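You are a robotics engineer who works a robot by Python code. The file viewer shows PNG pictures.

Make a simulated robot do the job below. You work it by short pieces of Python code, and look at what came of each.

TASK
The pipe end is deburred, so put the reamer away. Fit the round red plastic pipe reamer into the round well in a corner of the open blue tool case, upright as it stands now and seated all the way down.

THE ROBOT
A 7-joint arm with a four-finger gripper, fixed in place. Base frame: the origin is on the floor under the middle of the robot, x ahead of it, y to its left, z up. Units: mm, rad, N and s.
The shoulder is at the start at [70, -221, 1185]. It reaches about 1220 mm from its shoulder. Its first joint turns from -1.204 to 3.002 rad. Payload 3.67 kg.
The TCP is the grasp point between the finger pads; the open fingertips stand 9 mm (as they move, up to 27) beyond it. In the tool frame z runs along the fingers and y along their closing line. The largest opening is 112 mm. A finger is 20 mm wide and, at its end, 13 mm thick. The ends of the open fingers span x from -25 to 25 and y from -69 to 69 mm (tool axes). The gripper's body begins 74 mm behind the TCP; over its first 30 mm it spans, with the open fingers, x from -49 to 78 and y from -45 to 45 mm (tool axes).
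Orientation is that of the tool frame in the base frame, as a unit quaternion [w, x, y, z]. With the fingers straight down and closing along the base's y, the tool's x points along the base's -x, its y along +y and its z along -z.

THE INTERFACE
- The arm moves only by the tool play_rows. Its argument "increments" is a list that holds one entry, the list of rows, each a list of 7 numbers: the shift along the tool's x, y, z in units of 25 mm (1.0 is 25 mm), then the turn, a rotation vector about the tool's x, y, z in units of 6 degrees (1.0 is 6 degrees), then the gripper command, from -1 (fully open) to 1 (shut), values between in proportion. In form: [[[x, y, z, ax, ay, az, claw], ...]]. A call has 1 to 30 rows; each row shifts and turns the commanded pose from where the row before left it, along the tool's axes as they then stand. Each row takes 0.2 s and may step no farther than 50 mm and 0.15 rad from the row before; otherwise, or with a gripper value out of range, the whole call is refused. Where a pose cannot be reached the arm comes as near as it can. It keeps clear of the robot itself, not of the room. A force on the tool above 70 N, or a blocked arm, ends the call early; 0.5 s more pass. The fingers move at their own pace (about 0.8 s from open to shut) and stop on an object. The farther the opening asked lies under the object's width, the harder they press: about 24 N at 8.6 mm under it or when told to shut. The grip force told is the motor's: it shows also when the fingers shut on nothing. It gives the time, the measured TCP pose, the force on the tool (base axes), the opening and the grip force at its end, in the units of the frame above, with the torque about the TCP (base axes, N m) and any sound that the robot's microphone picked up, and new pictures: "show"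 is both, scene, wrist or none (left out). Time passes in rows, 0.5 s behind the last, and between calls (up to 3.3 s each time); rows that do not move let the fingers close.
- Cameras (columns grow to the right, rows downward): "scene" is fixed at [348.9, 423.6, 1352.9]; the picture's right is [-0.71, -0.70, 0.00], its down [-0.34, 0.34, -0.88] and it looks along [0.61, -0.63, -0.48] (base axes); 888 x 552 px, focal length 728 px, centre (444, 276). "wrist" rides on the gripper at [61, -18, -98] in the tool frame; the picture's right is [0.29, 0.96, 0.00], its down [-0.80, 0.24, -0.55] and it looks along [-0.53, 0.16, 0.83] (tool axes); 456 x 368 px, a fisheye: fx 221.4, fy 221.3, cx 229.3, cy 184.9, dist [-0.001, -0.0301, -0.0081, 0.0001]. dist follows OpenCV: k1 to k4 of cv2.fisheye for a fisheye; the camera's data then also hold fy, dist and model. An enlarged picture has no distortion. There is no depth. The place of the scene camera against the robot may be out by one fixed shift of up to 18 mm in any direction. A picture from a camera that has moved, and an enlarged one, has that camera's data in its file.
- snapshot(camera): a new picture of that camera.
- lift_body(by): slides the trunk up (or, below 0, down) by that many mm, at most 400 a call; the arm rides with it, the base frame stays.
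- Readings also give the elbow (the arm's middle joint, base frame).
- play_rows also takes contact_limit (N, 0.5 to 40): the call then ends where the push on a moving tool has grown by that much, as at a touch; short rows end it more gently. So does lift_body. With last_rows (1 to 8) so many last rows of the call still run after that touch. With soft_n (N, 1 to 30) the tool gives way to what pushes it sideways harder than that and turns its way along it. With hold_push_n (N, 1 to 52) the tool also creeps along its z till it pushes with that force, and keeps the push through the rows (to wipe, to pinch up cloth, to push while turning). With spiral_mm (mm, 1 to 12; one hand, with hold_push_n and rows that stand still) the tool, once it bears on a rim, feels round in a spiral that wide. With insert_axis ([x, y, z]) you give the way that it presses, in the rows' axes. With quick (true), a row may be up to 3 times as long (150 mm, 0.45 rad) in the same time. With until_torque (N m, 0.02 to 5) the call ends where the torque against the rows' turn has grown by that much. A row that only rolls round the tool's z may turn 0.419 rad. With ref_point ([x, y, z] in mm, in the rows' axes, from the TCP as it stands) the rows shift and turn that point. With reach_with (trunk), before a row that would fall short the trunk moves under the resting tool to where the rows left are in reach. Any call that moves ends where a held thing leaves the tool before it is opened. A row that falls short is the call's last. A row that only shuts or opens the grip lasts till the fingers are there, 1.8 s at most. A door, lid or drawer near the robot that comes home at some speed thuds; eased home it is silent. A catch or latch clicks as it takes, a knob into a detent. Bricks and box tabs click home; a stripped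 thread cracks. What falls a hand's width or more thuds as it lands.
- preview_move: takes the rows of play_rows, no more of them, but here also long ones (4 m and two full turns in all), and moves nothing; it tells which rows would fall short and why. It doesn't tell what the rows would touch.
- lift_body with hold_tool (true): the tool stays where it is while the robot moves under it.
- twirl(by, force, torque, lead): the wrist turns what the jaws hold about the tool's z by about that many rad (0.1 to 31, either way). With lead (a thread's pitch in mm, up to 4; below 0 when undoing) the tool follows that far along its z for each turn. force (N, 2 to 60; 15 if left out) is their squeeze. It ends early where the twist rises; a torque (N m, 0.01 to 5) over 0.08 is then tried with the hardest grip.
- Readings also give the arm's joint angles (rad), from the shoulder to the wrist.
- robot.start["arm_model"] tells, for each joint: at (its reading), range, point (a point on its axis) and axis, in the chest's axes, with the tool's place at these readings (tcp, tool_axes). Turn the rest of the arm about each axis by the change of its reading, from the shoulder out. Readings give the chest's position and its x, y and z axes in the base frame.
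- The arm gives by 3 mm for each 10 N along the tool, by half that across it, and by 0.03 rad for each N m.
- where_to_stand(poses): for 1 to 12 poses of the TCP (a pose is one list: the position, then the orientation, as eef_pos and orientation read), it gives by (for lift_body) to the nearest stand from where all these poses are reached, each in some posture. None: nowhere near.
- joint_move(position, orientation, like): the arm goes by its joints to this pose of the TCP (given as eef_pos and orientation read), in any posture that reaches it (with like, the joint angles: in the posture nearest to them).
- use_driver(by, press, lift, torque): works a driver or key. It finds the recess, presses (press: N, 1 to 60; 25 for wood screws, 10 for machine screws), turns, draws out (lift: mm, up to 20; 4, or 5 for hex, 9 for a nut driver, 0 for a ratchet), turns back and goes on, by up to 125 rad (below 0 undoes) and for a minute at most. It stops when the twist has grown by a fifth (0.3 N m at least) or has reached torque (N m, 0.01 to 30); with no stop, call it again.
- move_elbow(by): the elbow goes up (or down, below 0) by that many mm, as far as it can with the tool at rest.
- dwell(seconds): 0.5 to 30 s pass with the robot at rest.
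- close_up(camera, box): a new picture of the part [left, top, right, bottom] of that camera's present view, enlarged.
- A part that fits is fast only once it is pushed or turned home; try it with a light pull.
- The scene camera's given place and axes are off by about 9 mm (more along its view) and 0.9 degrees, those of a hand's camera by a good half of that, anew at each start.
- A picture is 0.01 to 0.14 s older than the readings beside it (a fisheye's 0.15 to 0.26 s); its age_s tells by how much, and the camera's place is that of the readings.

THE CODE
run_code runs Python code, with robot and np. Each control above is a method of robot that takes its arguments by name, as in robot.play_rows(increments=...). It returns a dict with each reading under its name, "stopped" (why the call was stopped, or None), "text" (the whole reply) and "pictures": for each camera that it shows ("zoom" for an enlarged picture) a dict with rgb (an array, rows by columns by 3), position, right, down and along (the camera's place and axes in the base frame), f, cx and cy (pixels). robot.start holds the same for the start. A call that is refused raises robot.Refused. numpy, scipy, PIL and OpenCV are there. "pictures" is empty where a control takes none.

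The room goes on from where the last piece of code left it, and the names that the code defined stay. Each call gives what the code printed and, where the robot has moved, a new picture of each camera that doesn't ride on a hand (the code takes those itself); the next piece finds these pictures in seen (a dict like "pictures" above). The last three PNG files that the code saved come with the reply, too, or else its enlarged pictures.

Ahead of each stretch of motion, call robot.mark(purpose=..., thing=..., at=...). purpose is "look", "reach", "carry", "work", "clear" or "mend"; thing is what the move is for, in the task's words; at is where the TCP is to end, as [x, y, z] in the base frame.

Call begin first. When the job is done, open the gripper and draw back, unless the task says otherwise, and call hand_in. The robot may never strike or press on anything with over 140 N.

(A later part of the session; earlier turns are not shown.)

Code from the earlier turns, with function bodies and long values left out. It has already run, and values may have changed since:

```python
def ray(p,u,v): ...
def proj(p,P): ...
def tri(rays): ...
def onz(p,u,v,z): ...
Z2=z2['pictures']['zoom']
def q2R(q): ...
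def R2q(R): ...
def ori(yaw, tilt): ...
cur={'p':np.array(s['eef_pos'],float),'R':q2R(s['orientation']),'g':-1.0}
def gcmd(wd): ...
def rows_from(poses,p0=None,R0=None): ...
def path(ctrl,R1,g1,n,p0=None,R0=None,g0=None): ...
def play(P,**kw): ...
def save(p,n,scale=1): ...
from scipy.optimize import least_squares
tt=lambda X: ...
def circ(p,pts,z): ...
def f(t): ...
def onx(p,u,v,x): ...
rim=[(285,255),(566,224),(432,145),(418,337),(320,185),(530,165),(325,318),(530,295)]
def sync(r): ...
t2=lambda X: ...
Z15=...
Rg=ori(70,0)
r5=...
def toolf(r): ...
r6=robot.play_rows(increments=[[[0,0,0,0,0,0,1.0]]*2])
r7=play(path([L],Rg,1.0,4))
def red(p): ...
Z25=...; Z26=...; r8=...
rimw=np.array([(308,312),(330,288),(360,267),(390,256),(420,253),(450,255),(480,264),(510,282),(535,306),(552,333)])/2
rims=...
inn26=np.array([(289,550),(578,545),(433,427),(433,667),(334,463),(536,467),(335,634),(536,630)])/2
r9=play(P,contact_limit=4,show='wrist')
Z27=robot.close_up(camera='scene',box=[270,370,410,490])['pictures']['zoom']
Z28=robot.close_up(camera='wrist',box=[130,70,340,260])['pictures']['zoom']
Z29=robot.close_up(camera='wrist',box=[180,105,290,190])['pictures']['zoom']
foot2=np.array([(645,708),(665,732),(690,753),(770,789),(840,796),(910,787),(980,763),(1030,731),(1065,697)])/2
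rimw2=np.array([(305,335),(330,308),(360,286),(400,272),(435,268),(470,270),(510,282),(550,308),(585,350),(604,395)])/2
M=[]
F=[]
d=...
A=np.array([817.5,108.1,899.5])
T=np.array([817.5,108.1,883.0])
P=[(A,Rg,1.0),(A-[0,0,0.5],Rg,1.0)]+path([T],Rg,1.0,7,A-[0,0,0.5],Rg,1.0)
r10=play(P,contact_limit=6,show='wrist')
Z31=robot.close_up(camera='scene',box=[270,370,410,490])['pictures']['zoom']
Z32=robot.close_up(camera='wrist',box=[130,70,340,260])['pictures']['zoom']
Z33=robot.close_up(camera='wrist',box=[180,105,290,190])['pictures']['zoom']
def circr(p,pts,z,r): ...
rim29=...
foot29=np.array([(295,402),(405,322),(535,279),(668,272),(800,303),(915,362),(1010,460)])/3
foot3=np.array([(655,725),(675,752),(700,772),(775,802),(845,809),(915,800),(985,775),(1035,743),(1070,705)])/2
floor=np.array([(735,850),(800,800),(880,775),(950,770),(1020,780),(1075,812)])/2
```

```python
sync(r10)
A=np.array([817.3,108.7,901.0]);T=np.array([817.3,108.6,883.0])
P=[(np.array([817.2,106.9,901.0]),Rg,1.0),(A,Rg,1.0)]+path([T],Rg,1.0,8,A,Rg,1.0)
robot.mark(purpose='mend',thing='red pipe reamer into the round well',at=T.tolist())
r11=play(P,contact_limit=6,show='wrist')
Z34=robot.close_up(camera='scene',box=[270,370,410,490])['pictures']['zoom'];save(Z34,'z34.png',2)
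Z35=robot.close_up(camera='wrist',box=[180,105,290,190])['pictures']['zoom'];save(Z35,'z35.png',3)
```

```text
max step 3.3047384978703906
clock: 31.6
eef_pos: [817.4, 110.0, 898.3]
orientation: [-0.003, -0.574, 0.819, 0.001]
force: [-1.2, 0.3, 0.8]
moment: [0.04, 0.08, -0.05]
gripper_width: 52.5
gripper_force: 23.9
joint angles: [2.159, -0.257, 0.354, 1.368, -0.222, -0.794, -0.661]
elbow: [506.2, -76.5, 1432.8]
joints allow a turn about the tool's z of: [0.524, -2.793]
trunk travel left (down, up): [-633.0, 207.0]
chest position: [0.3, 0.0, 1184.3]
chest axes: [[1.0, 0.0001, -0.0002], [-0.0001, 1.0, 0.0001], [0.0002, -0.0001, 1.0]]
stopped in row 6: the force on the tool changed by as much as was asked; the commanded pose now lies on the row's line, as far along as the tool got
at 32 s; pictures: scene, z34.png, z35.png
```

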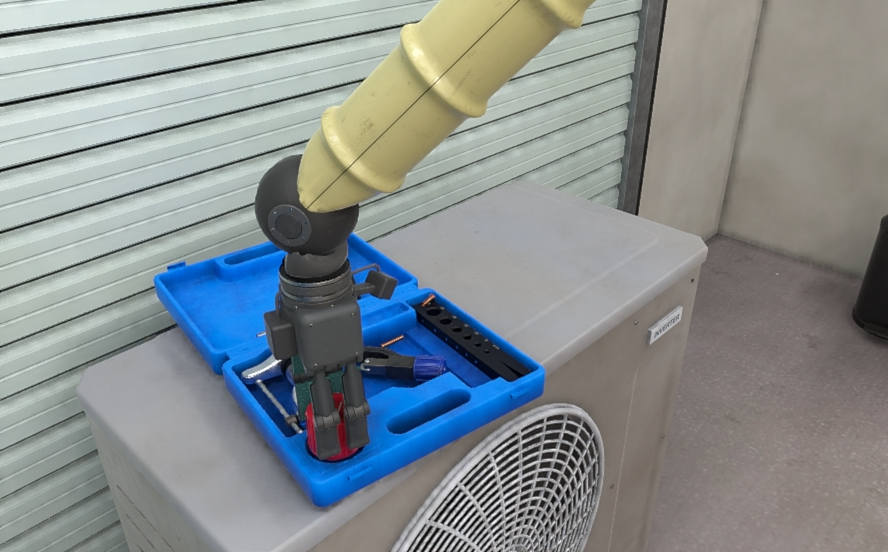

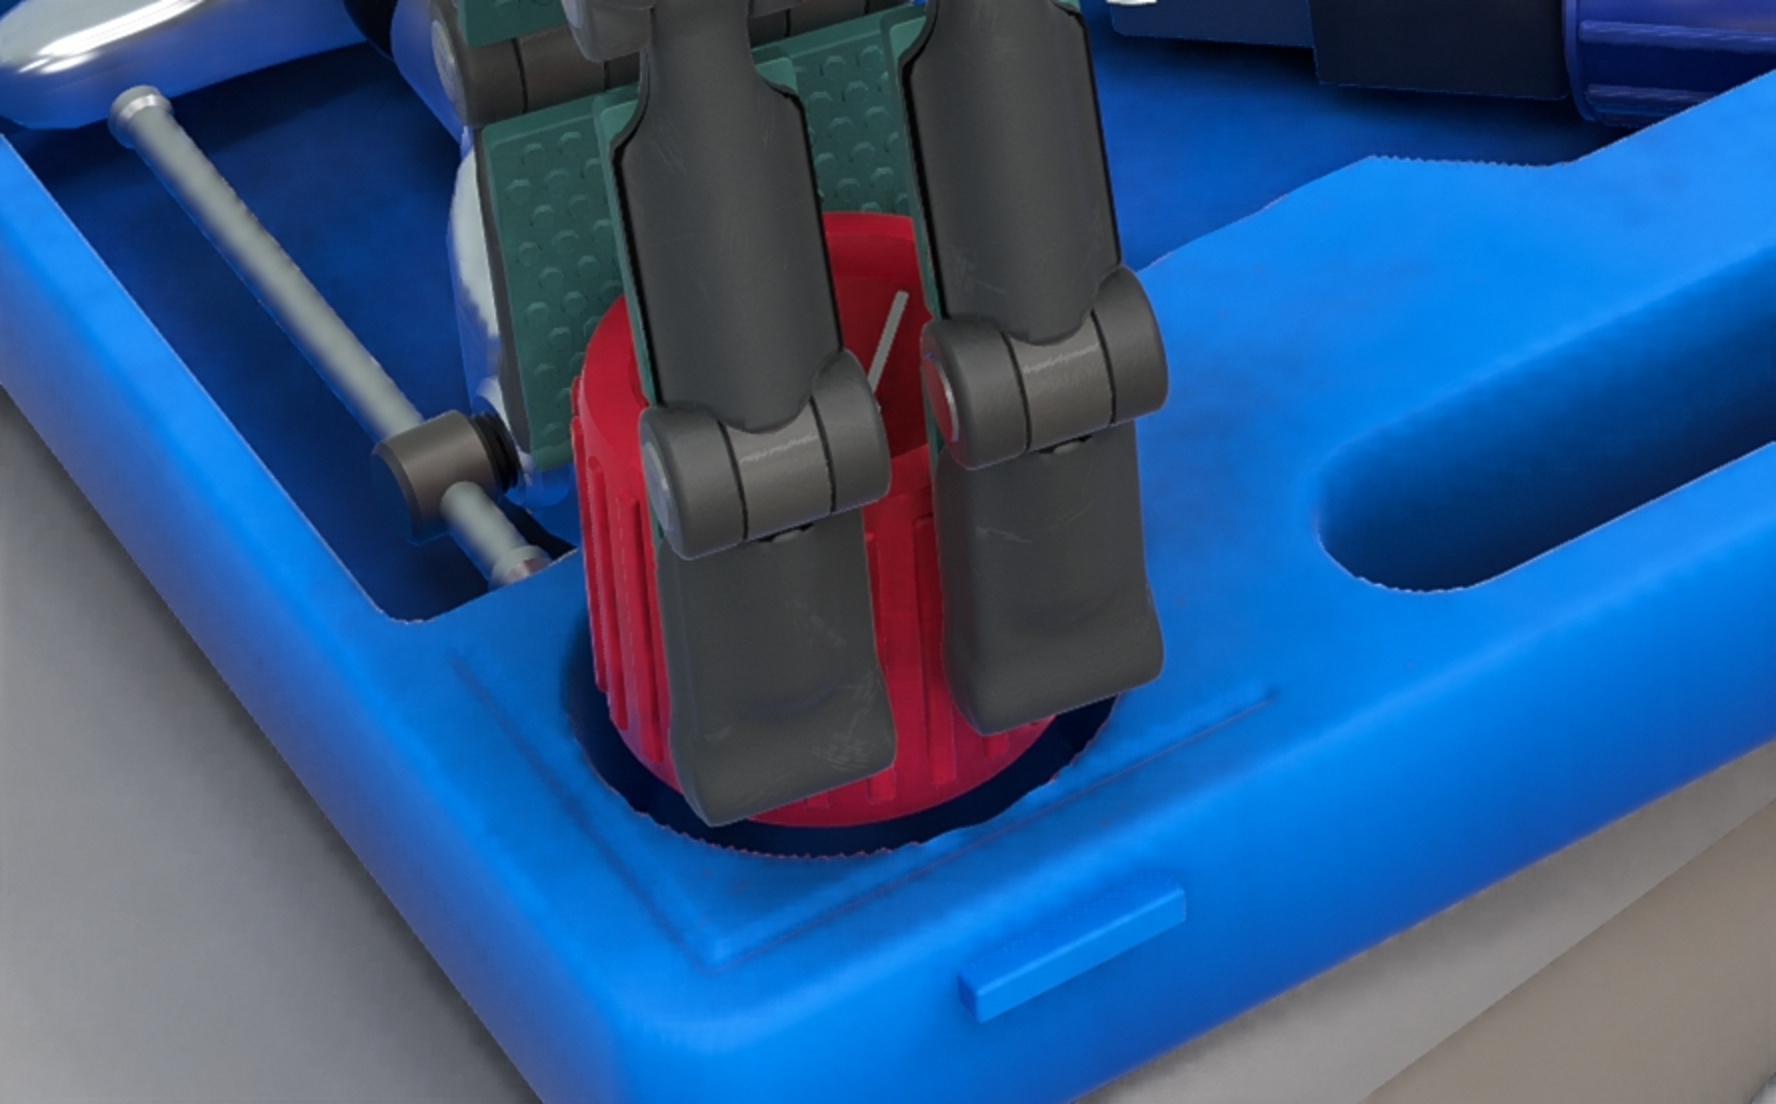

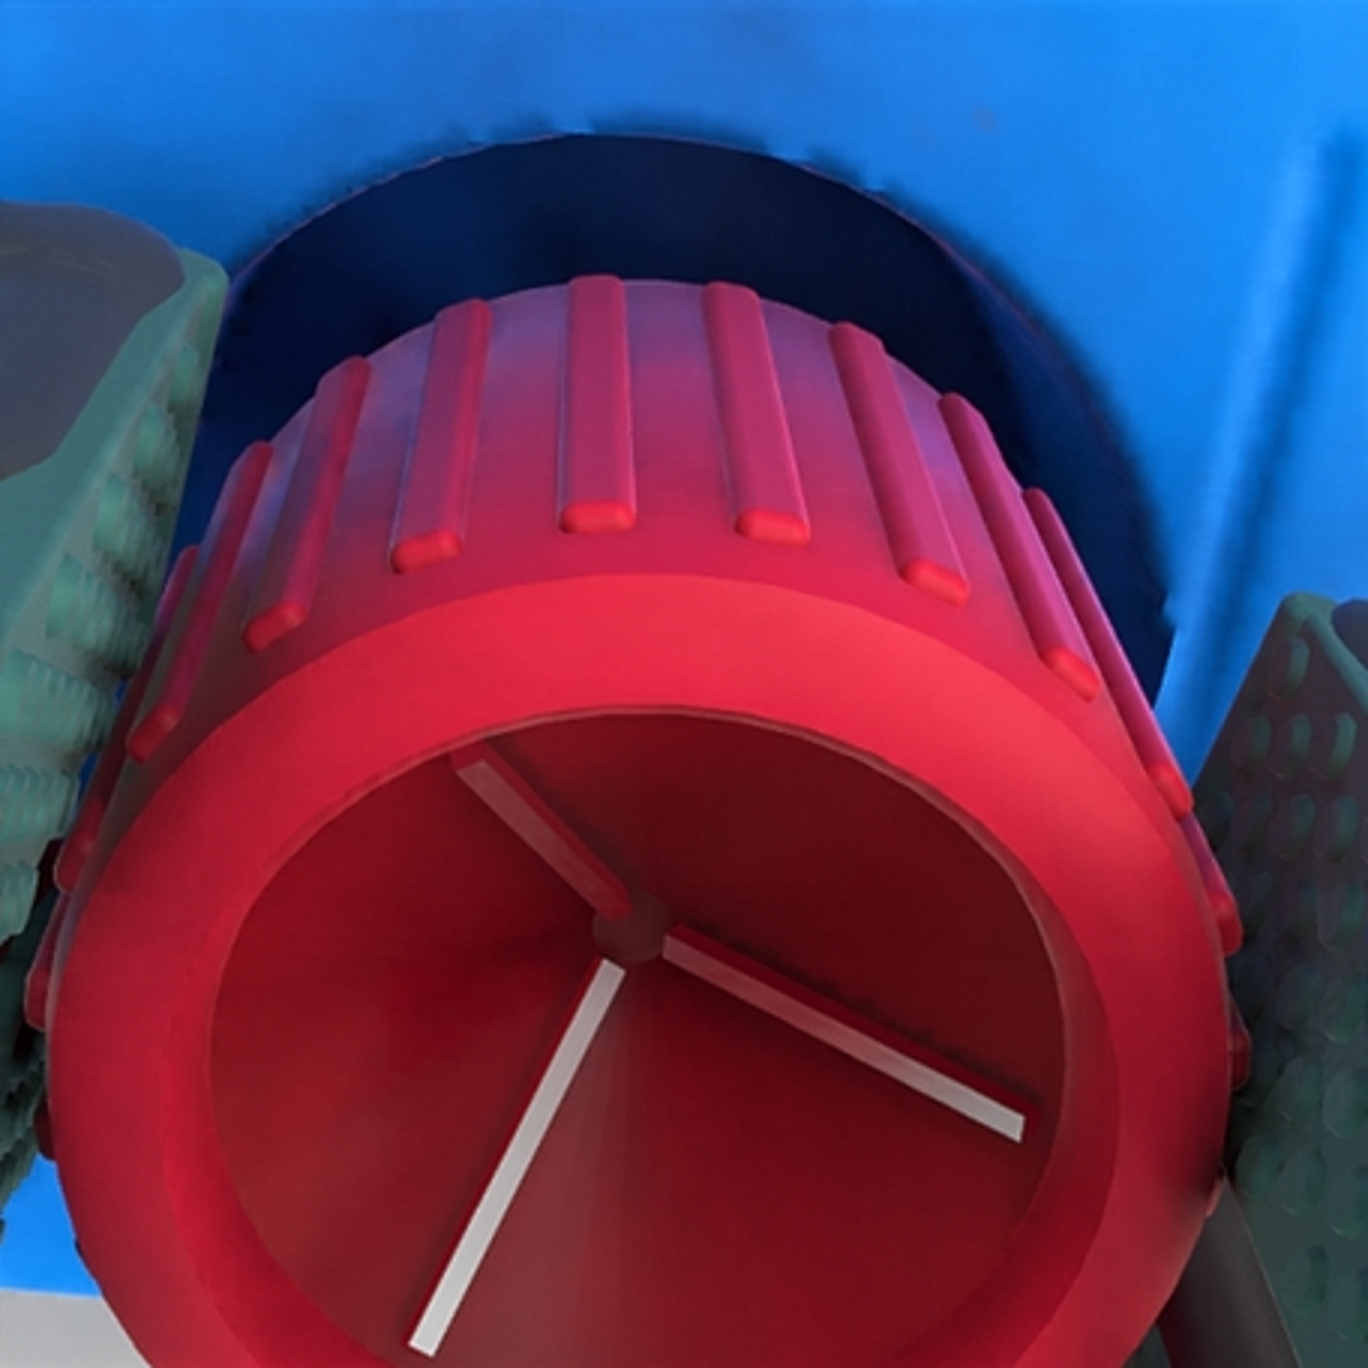

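```python
rim35=np.array([(235,280),(300,224),(400,172),(500,143),(600,133),(700,141),(800,165),(900,212),(1000,293),(1100,410),(1150,520),(1172,640)])/3
foot35=np.array([(293,412),(403,333),(535,289),(665,280),(795,309),(908,368),(1003,464)])/3
foot4=np.array([(622,738),(645,767),(675,792),(755,821),(820,826),(890,818),(960,793),(1010,761),(1048,722)])/2
for z in (861.5,863):
    print(z,'wrist rim',circr(Z35,rim35,z,30.2),'foot',circr(Z35,foot35,z,25))
    print('  scene foot',circr(Z34,foot4,z-0.5,24.6),'rim',circr(Z25,rims,z,30.2))
```

```text
861.5 wrist rim (array([816.06, 107.43]), 0.4) foot (array([815.95, 109.36]), 0.2)
  scene foot (array([814.74, 103.87]), 0.06) rim (array([814.55, 103.06]), 0.21)
863 wrist rim (array([816.2 , 107.15]), 0.33) foot (array([815.97, 109.  ]), 0.15)
  scene foot (array([813.39, 104.78]), 0.06) rim (array([813.21, 103.97]), 0.21)
at 32 s; pictures: none, as the robot has not moved
```

```python
sync(r11)
d=cur['R'].inv().apply([0.2,-1.9,0])/25/6
rows=[[float(d[0]),float(d[1]),0,0,0,0,1.0]]*6+[[0,0,0,0,0,0,1.0]]*5
robot.mark(purpose='work',thing='red pipe reamer into the round well',at=[817.6,108.1,882.0])
r12=robot.play_rows(increments=[rows],hold_push_n=3);print(r12['text'])
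Z36=robot.close_up(camera='scene',box=[270,370,410,490])['pictures']['zoom'];save(Z36,'z36.png',2)
Z37=robot.close_up(camera='wrist',box=[180,105,290,190])['pictures']['zoom'];save(Z37,'z37.png',3)
```

```text
clock: 33.9
eef_pos: [816.2, 108.8, 898.0]
orientation: [-0.003, -0.575, 0.818, 0.002]
force: [0.3, 0.9, 3.1]
mean force: [-0.14, 0.34, 2.87]
moment: [0.06, 0.03, 0.01]
gripper_width: 52.5
gripper_force: 23.4
joint angles: [2.159, -0.253, 0.354, 1.37, -0.22, -0.794, -0.665]
elbow: [504.8, -78.8, 1432.1]
joints allow a turn about the tool's z of: [0.524, -2.793]
trunk travel left (down, up): [-633.0, 207.0]
chest position: [0.2, 0.0, 1184.4]
chest axes: [[1.0, 0.0, -0.0001], [0.0, 1.0, 0.0001], [0.0001, -0.0001, 1.0]]
at 34 s; pictures: scene, z36.png, z37.png
```

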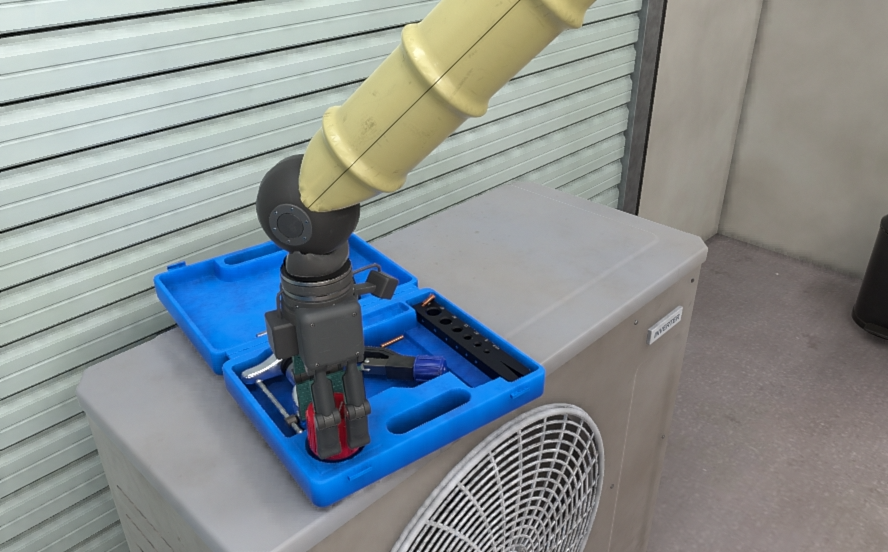

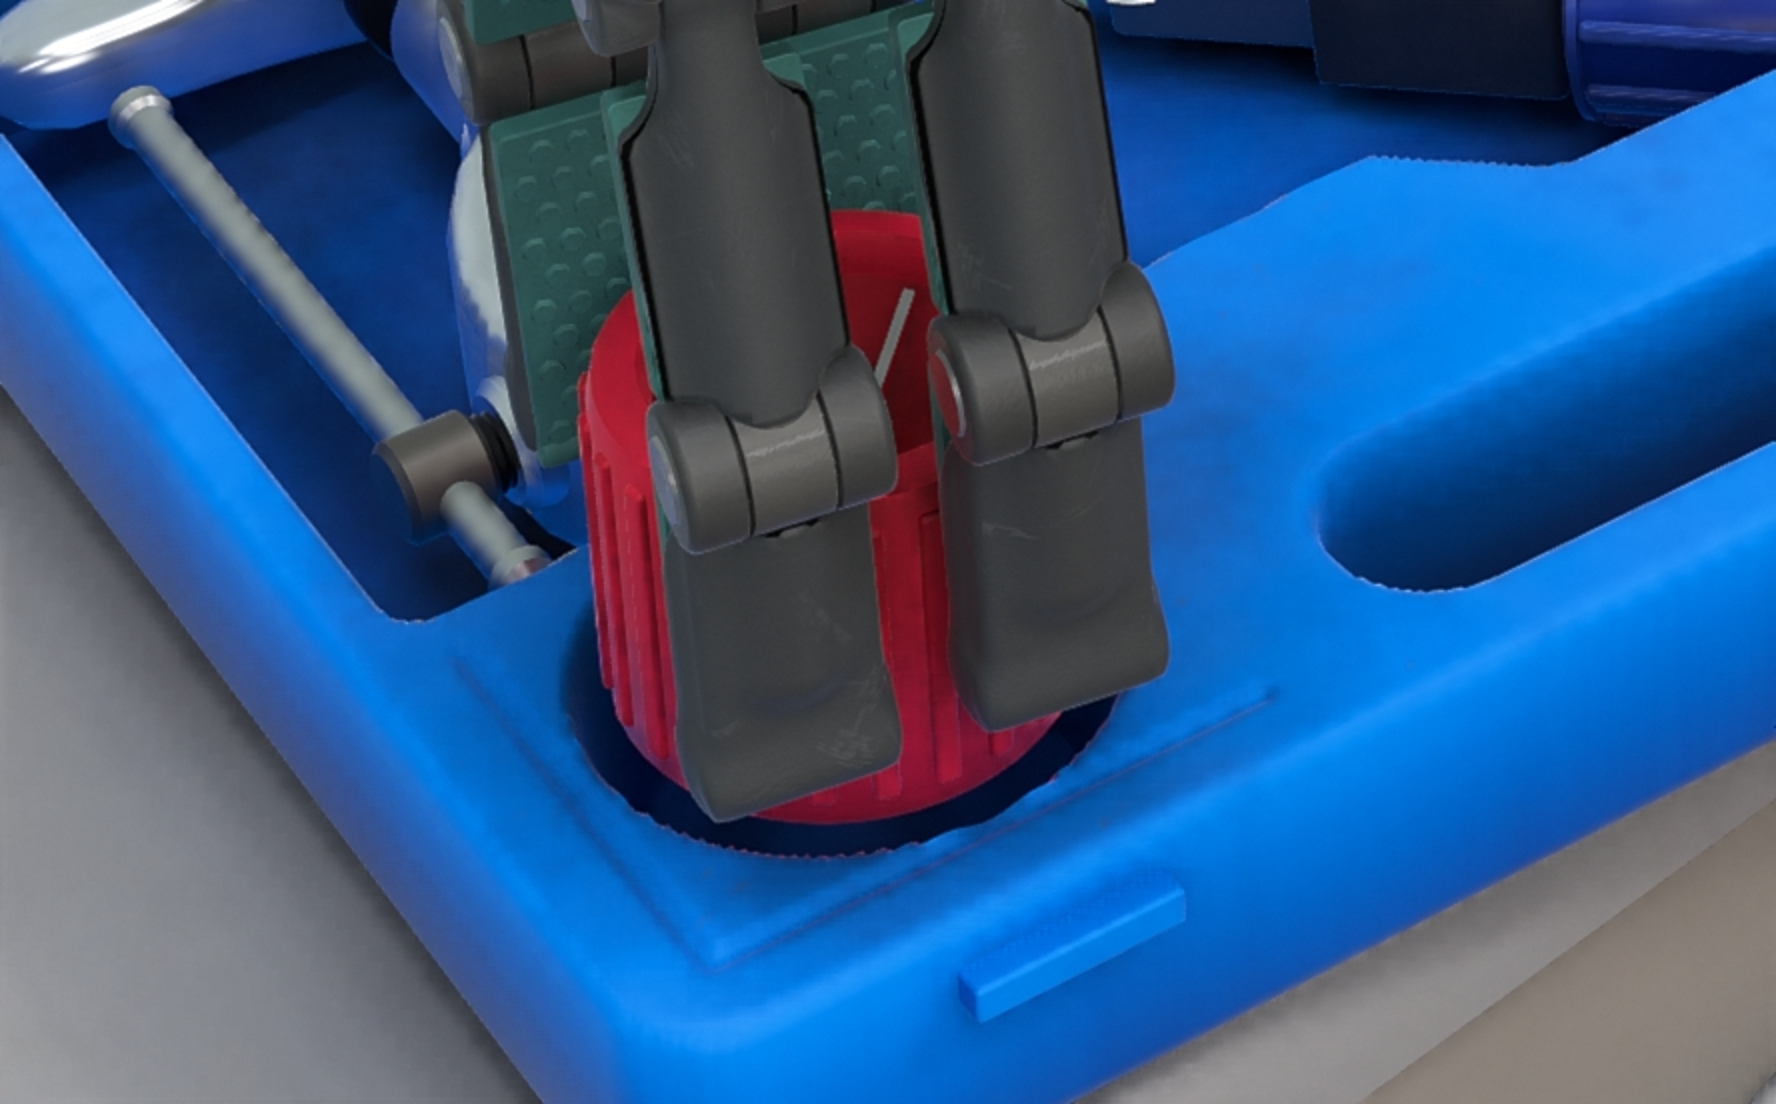

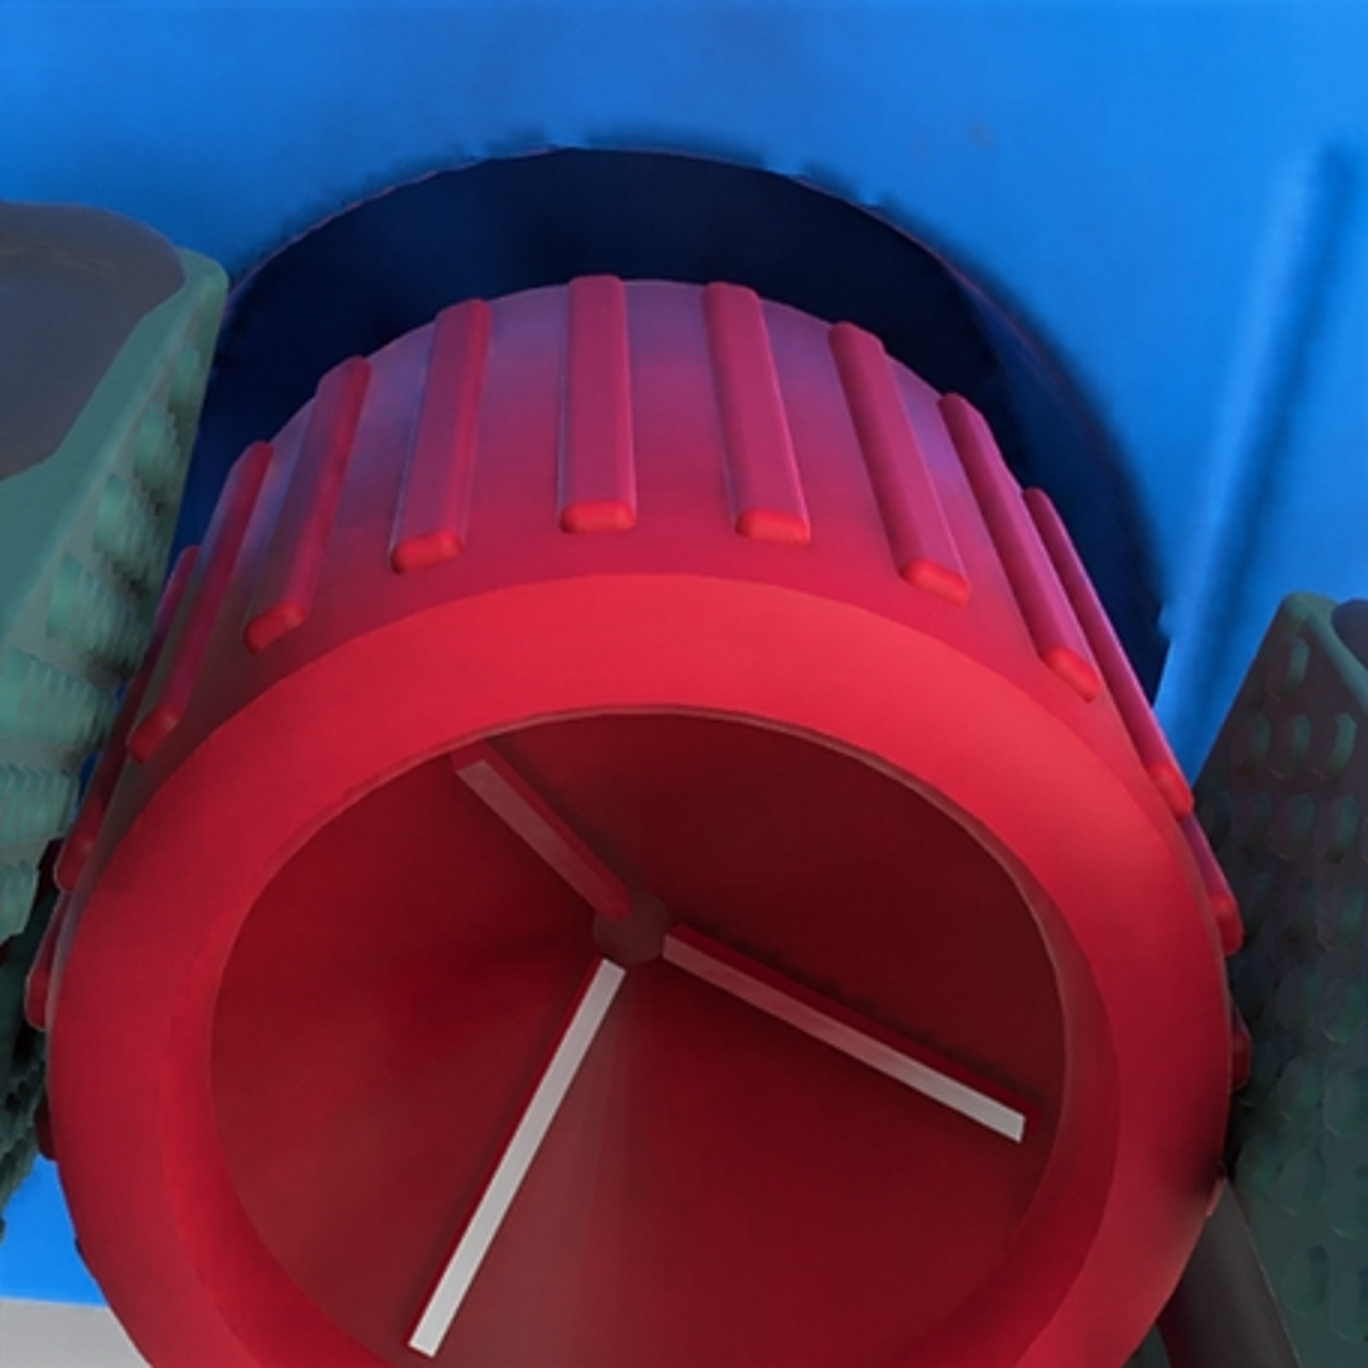

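```python
M=[r12['moment']];F=[r12['mean force']]
for i in range(4):
    d=robot.dwell(seconds=0.5);M.append(d['moment']);F.append(d['mean force'])
print(d['eef_pos'],np.mean(M,0),np.mean(F,0),M)
print('free',np.mean([r['moment'] for r in (r5,r6,r7,r8)],0),np.mean([r['force'] for r in (r7,r8)],0))
```

```text
[816.3, 108.8, 898.0] [0.068 0.04  0.   ] [0.466 0.42  2.644] [[0.06, 0.03, 0.01], [0.11, 0.04, -0.02], [0.05, 0.05, 0.02], [0.09, 0.05, -0.02], [0.03, 0.03, 0.01]]
free [ 0.0075  0.0125 -0.01  ] [-0.1   0.45 -0.6 ]
at 36 s; pictures: scene
```

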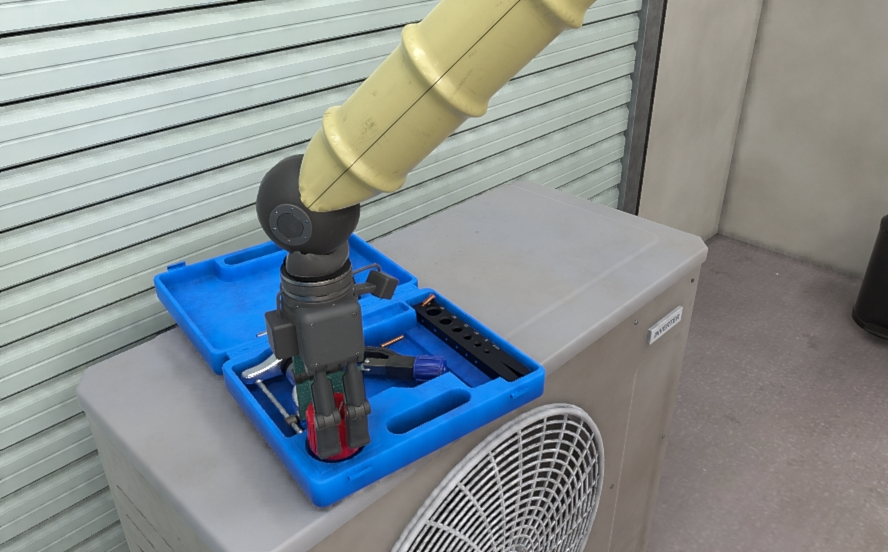

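```python
sync(d)
dd=cur['R'].inv().apply([1.4,-1.7,0])/25/6
rows=[[float(dd[0]),float(dd[1]),0,0,0,0,1.0]]*6+[[0,0,0,0,0,0,1.0]]*5
robot.mark(purpose='work',thing='red pipe reamer into the round well',at=[817.7,107.1,882.0])
r13=robot.play_rows(increments=[rows],hold_push_n=3);print(r13['text'])
Z38=robot.close_up(camera='scene',box=[270,370,410,490])['pictures']['zoom'];save(Z38,'z38.png',2)
Z39=robot.close_up(camera='wrist',box=[180,105,290,190])['pictures']['zoom'];save(Z39,'z39.png',3)
```

```text
clock: 38.3
eef_pos: [818.7, 107.8, 892.7]
orientation: [-0.002, -0.575, 0.818, 0.003]
force: [-1.2, 4.5, 1.3]
mean force: [-1.33, 3.13, 0.56]
moment: [0.11, 0.04, 0.0]
gripper_width: 52.5
gripper_force: 23.5
joint angles: [2.152, -0.251, 0.353, 1.368, -0.222, -0.789, -0.667]
elbow: [505.7, -80.3, 1430.3]
joints allow a turn about the tool's z of: [0.524, -2.793]
trunk travel left (down, up): [-633.0, 207.0]
chest position: [0.3, 0.3, 1184.4]
chest axes: [[1.0, 0.0001, -0.0001], [-0.0001, 1.0, -0.0002], [0.0001, 0.0002, 1.0]]
at 38 s; pictures: scene, z38.png, z39.png
```

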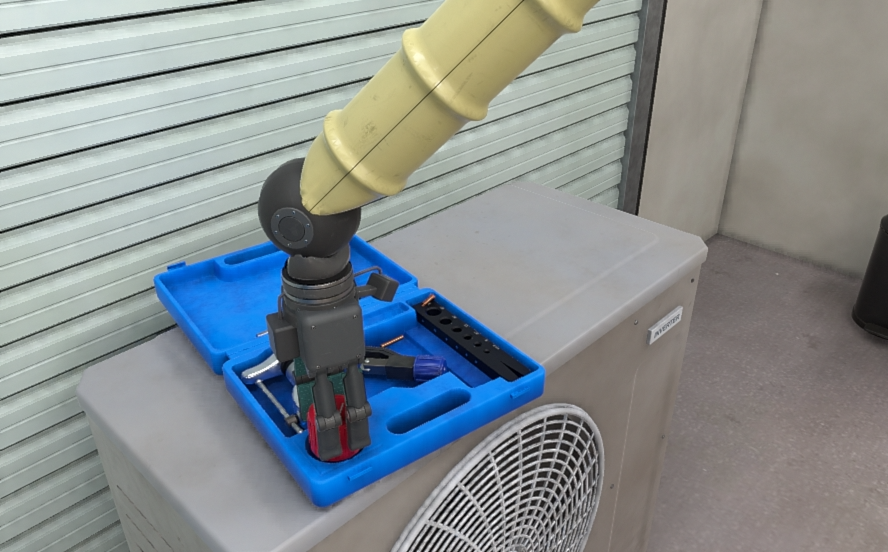

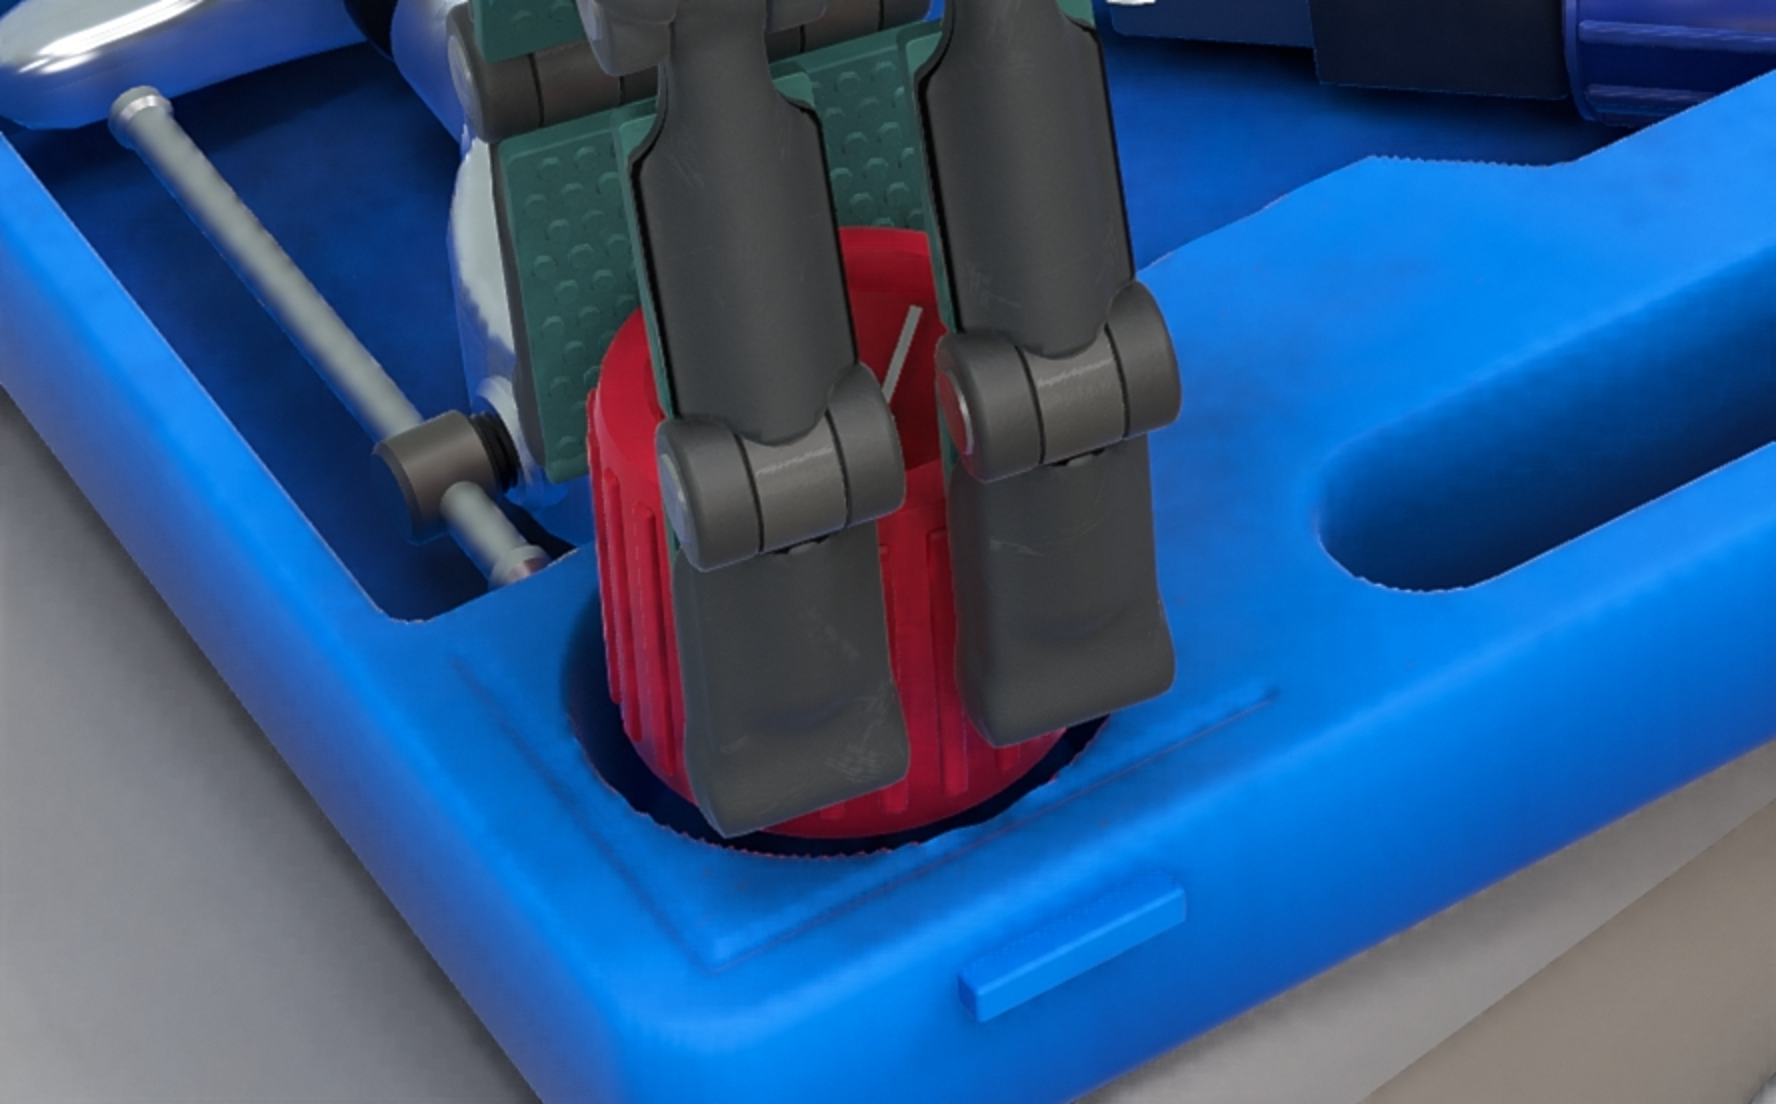

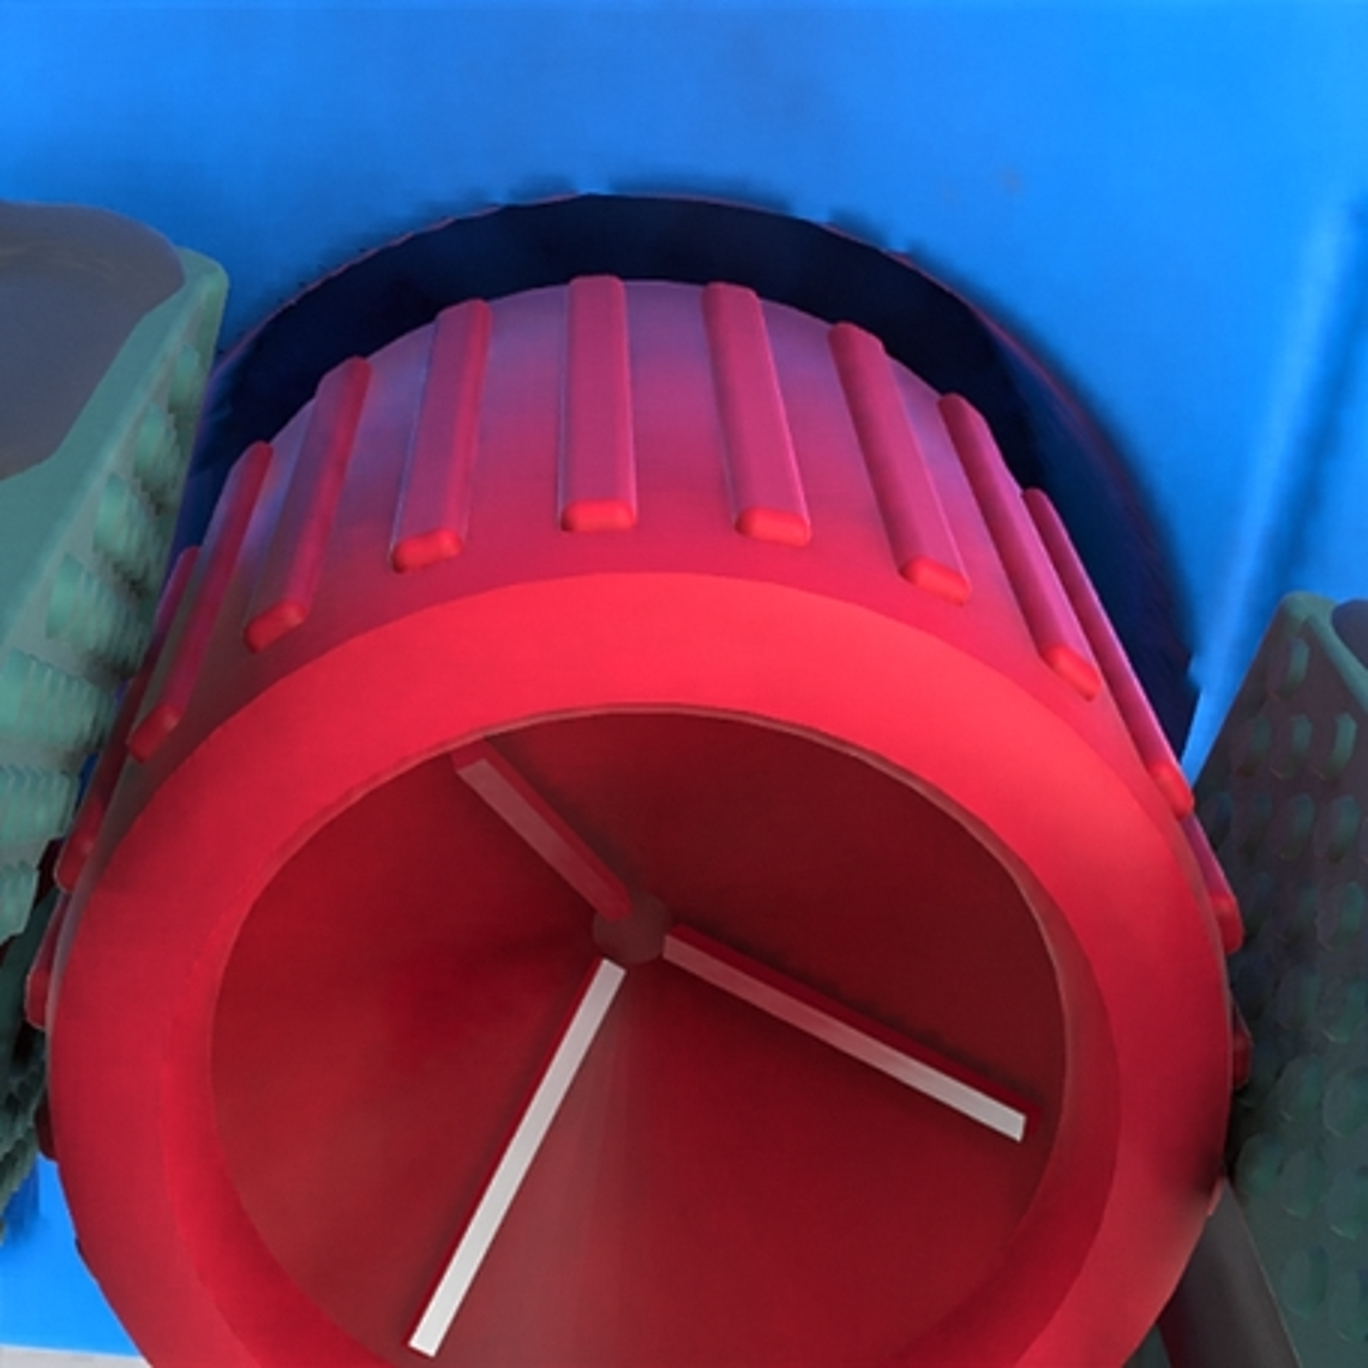

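```python
sync(r13)
T=cur['p']+[-0.3,1.1,0];T[2]=882.0
P=path([cur['p']+[-0.3,0.9,-3],T],cur['R'],1.0,6)
robot.mark(purpose='work',thing='red pipe reamer into the round well',at=T.tolist())
r14=play(P,contact_limit=7)
Z40=robot.close_up(camera='scene',box=[270,370,410,490])['pictures']['zoom'];save(Z40,'z40.png',2)
Z41=robot.close_up(camera='wrist',box=[130,70,340,260])['pictures']['zoom'];save(Z41,'z41.png',2)
```

```text
max step 2.857659464933687
clock: 39.9
eef_pos: [818.4, 109.5, 882.3]
orientation: [-0.003, -0.575, 0.818, 0.001]
force: [-0.9, -0.1, -1.0]
moment: [0.04, -0.01, 0.02]
gripper_width: 52.5
gripper_force: 24.6
joint angles: [2.136, -0.258, 0.346, 1.363, -0.225, -0.778, -0.663]
elbow: [510.1, -76.3, 1423.6]
joints allow a turn about the tool's z of: [0.524, -2.793]
trunk travel left (down, up): [-633.0, 207.0]
chest position: [0.5, 0.1, 1184.4]
chest axes: [[1.0, 0.0, -0.0004], [0.0, 1.0, 0.0], [0.0004, 0.0, 1.0]]
at 40 s; pictures: scene, z40.png, z41.png
```

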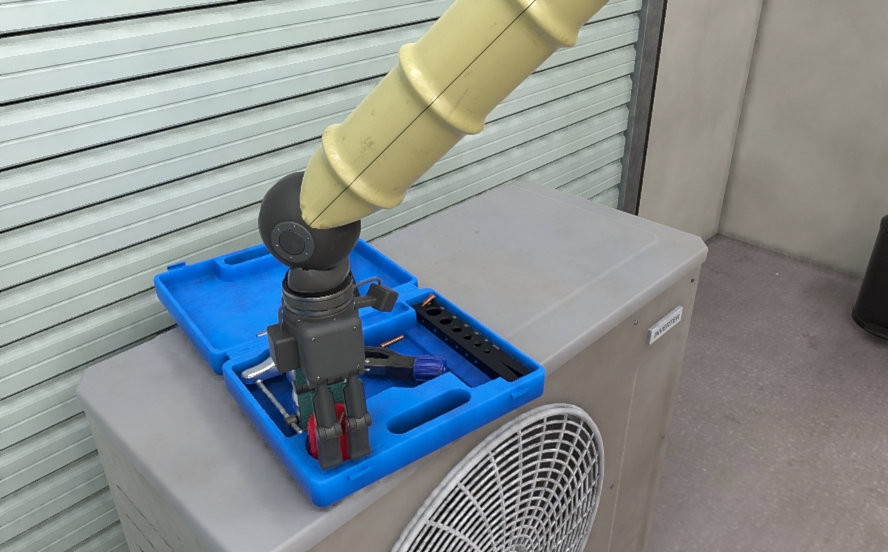

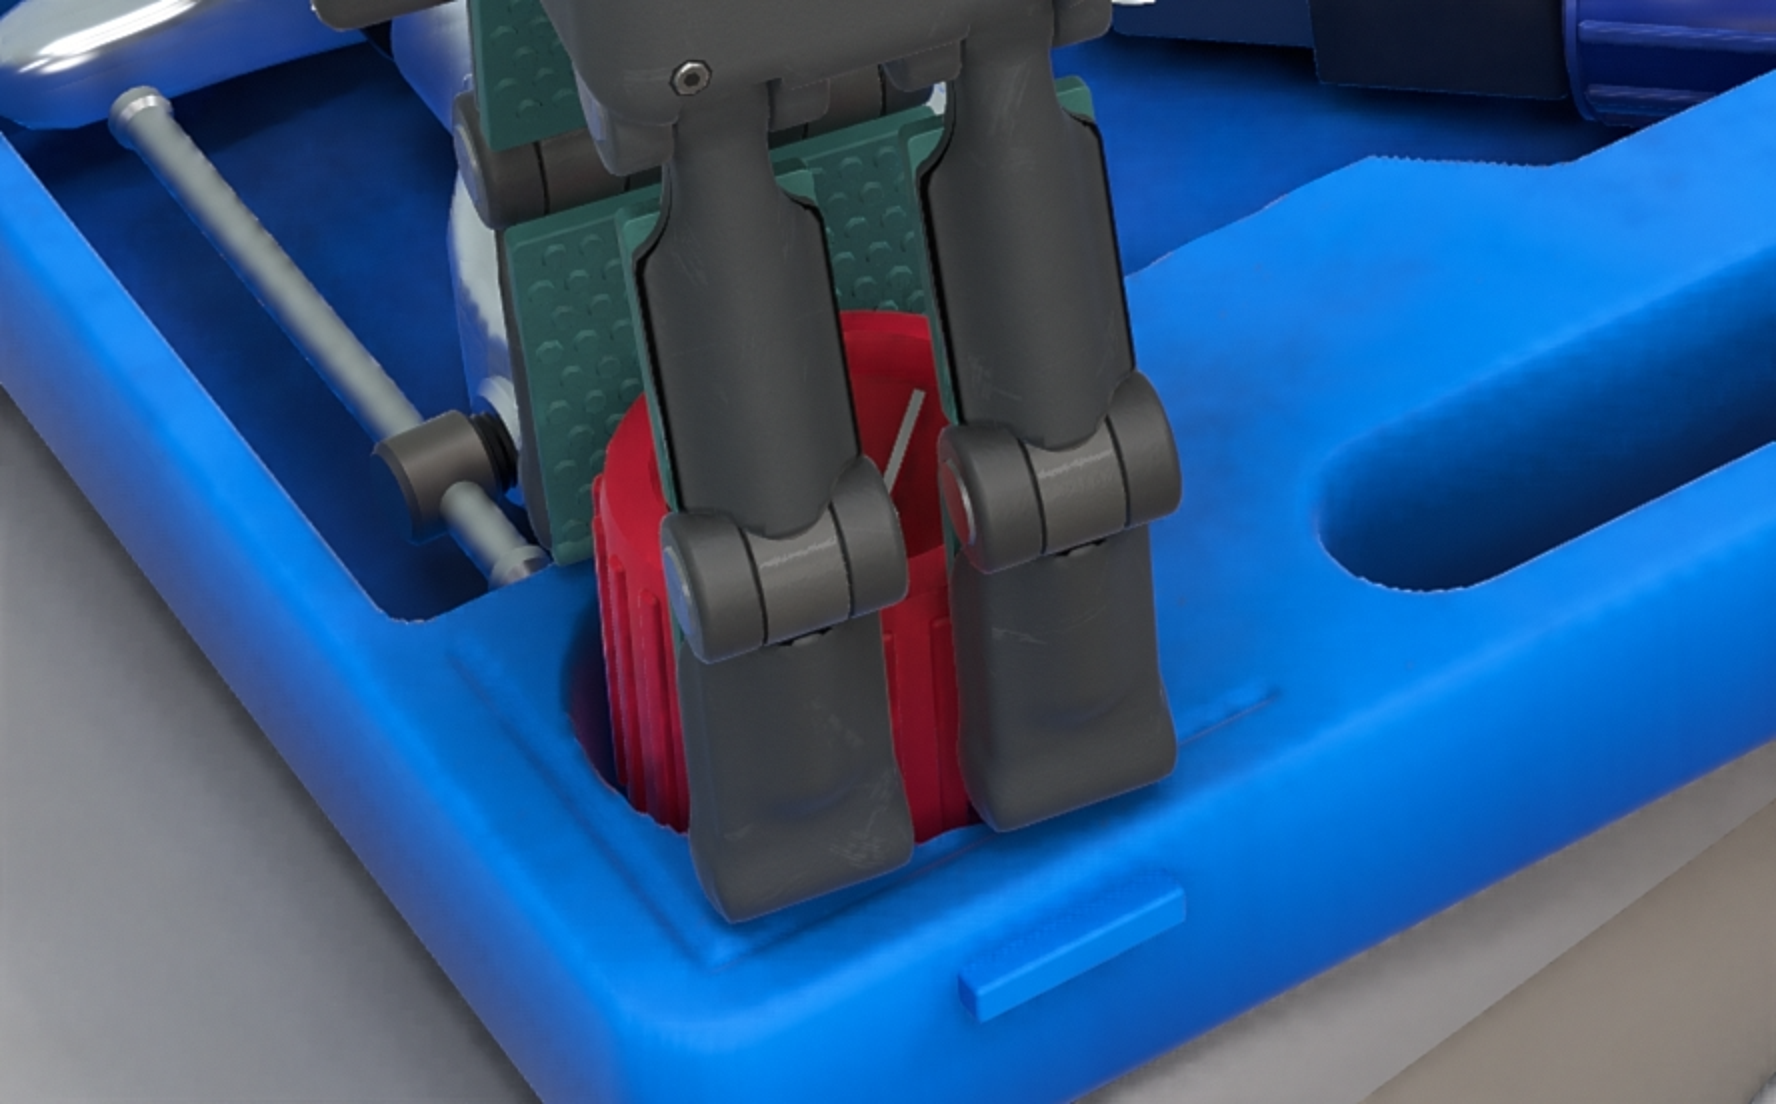

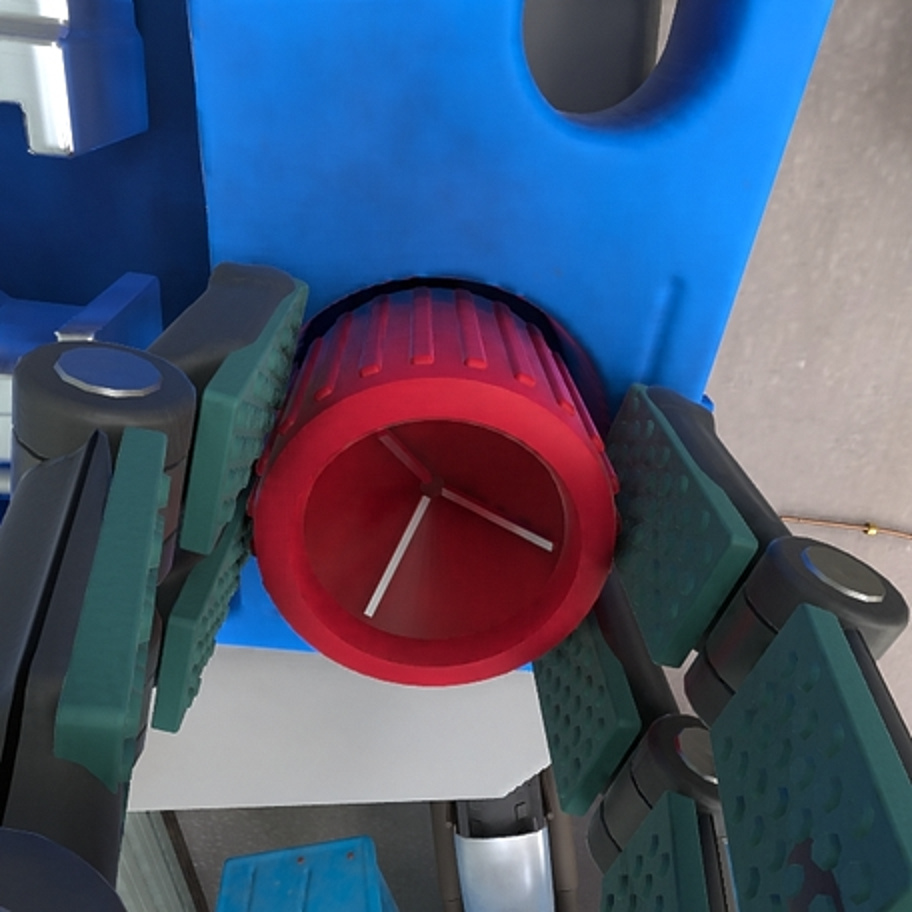

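```python
sync(r14)
robot.mark(purpose='clear',thing='red pipe reamer',at=cur['p'].tolist())
r15=robot.play_rows(increments=[[[0,0,0,0,0,0,gcmd(w_)] for w_ in (51,55,59)]]);print(r15['text']);cur['g']=gcmd(59)
Z42=robot.close_up(camera='scene',box=[270,370,410,490])['pictures']['zoom'];save(Z42,'z42.png',2)
Z43=robot.close_up(camera='wrist',box=[130,70,340,260])['pictures']['zoom'];save(Z43,'z43.png',2)
```

```text
clock: 40.8
eef_pos: [818.8, 107.6, 883.2]
orientation: [-0.002, -0.574, 0.819, 0.002]
force: [1.1, -0.2, -0.3]
mean force: [0.35, 0.44, -0.16]
moment: [0.0, 0.0, -0.01]
gripper_width: 59.3
gripper_force: 0.1
joint angles: [2.136, -0.257, 0.346, 1.363, -0.225, -0.778, -0.663]
elbow: [508.7, -76.9, 1421.9]
joints allow a turn about the tool's z of: [0.524, -2.793]
trunk travel left (down, up): [-633.0, 207.0]
chest position: [0.4, 0.0, 1184.4]
chest axes: [[1.0, -0.0001, -0.0003], [0.0001, 1.0, 0.0001], [0.0003, -0.0001, 1.0]]
at 41 s; pictures: scene, z42.png, z43.png
```

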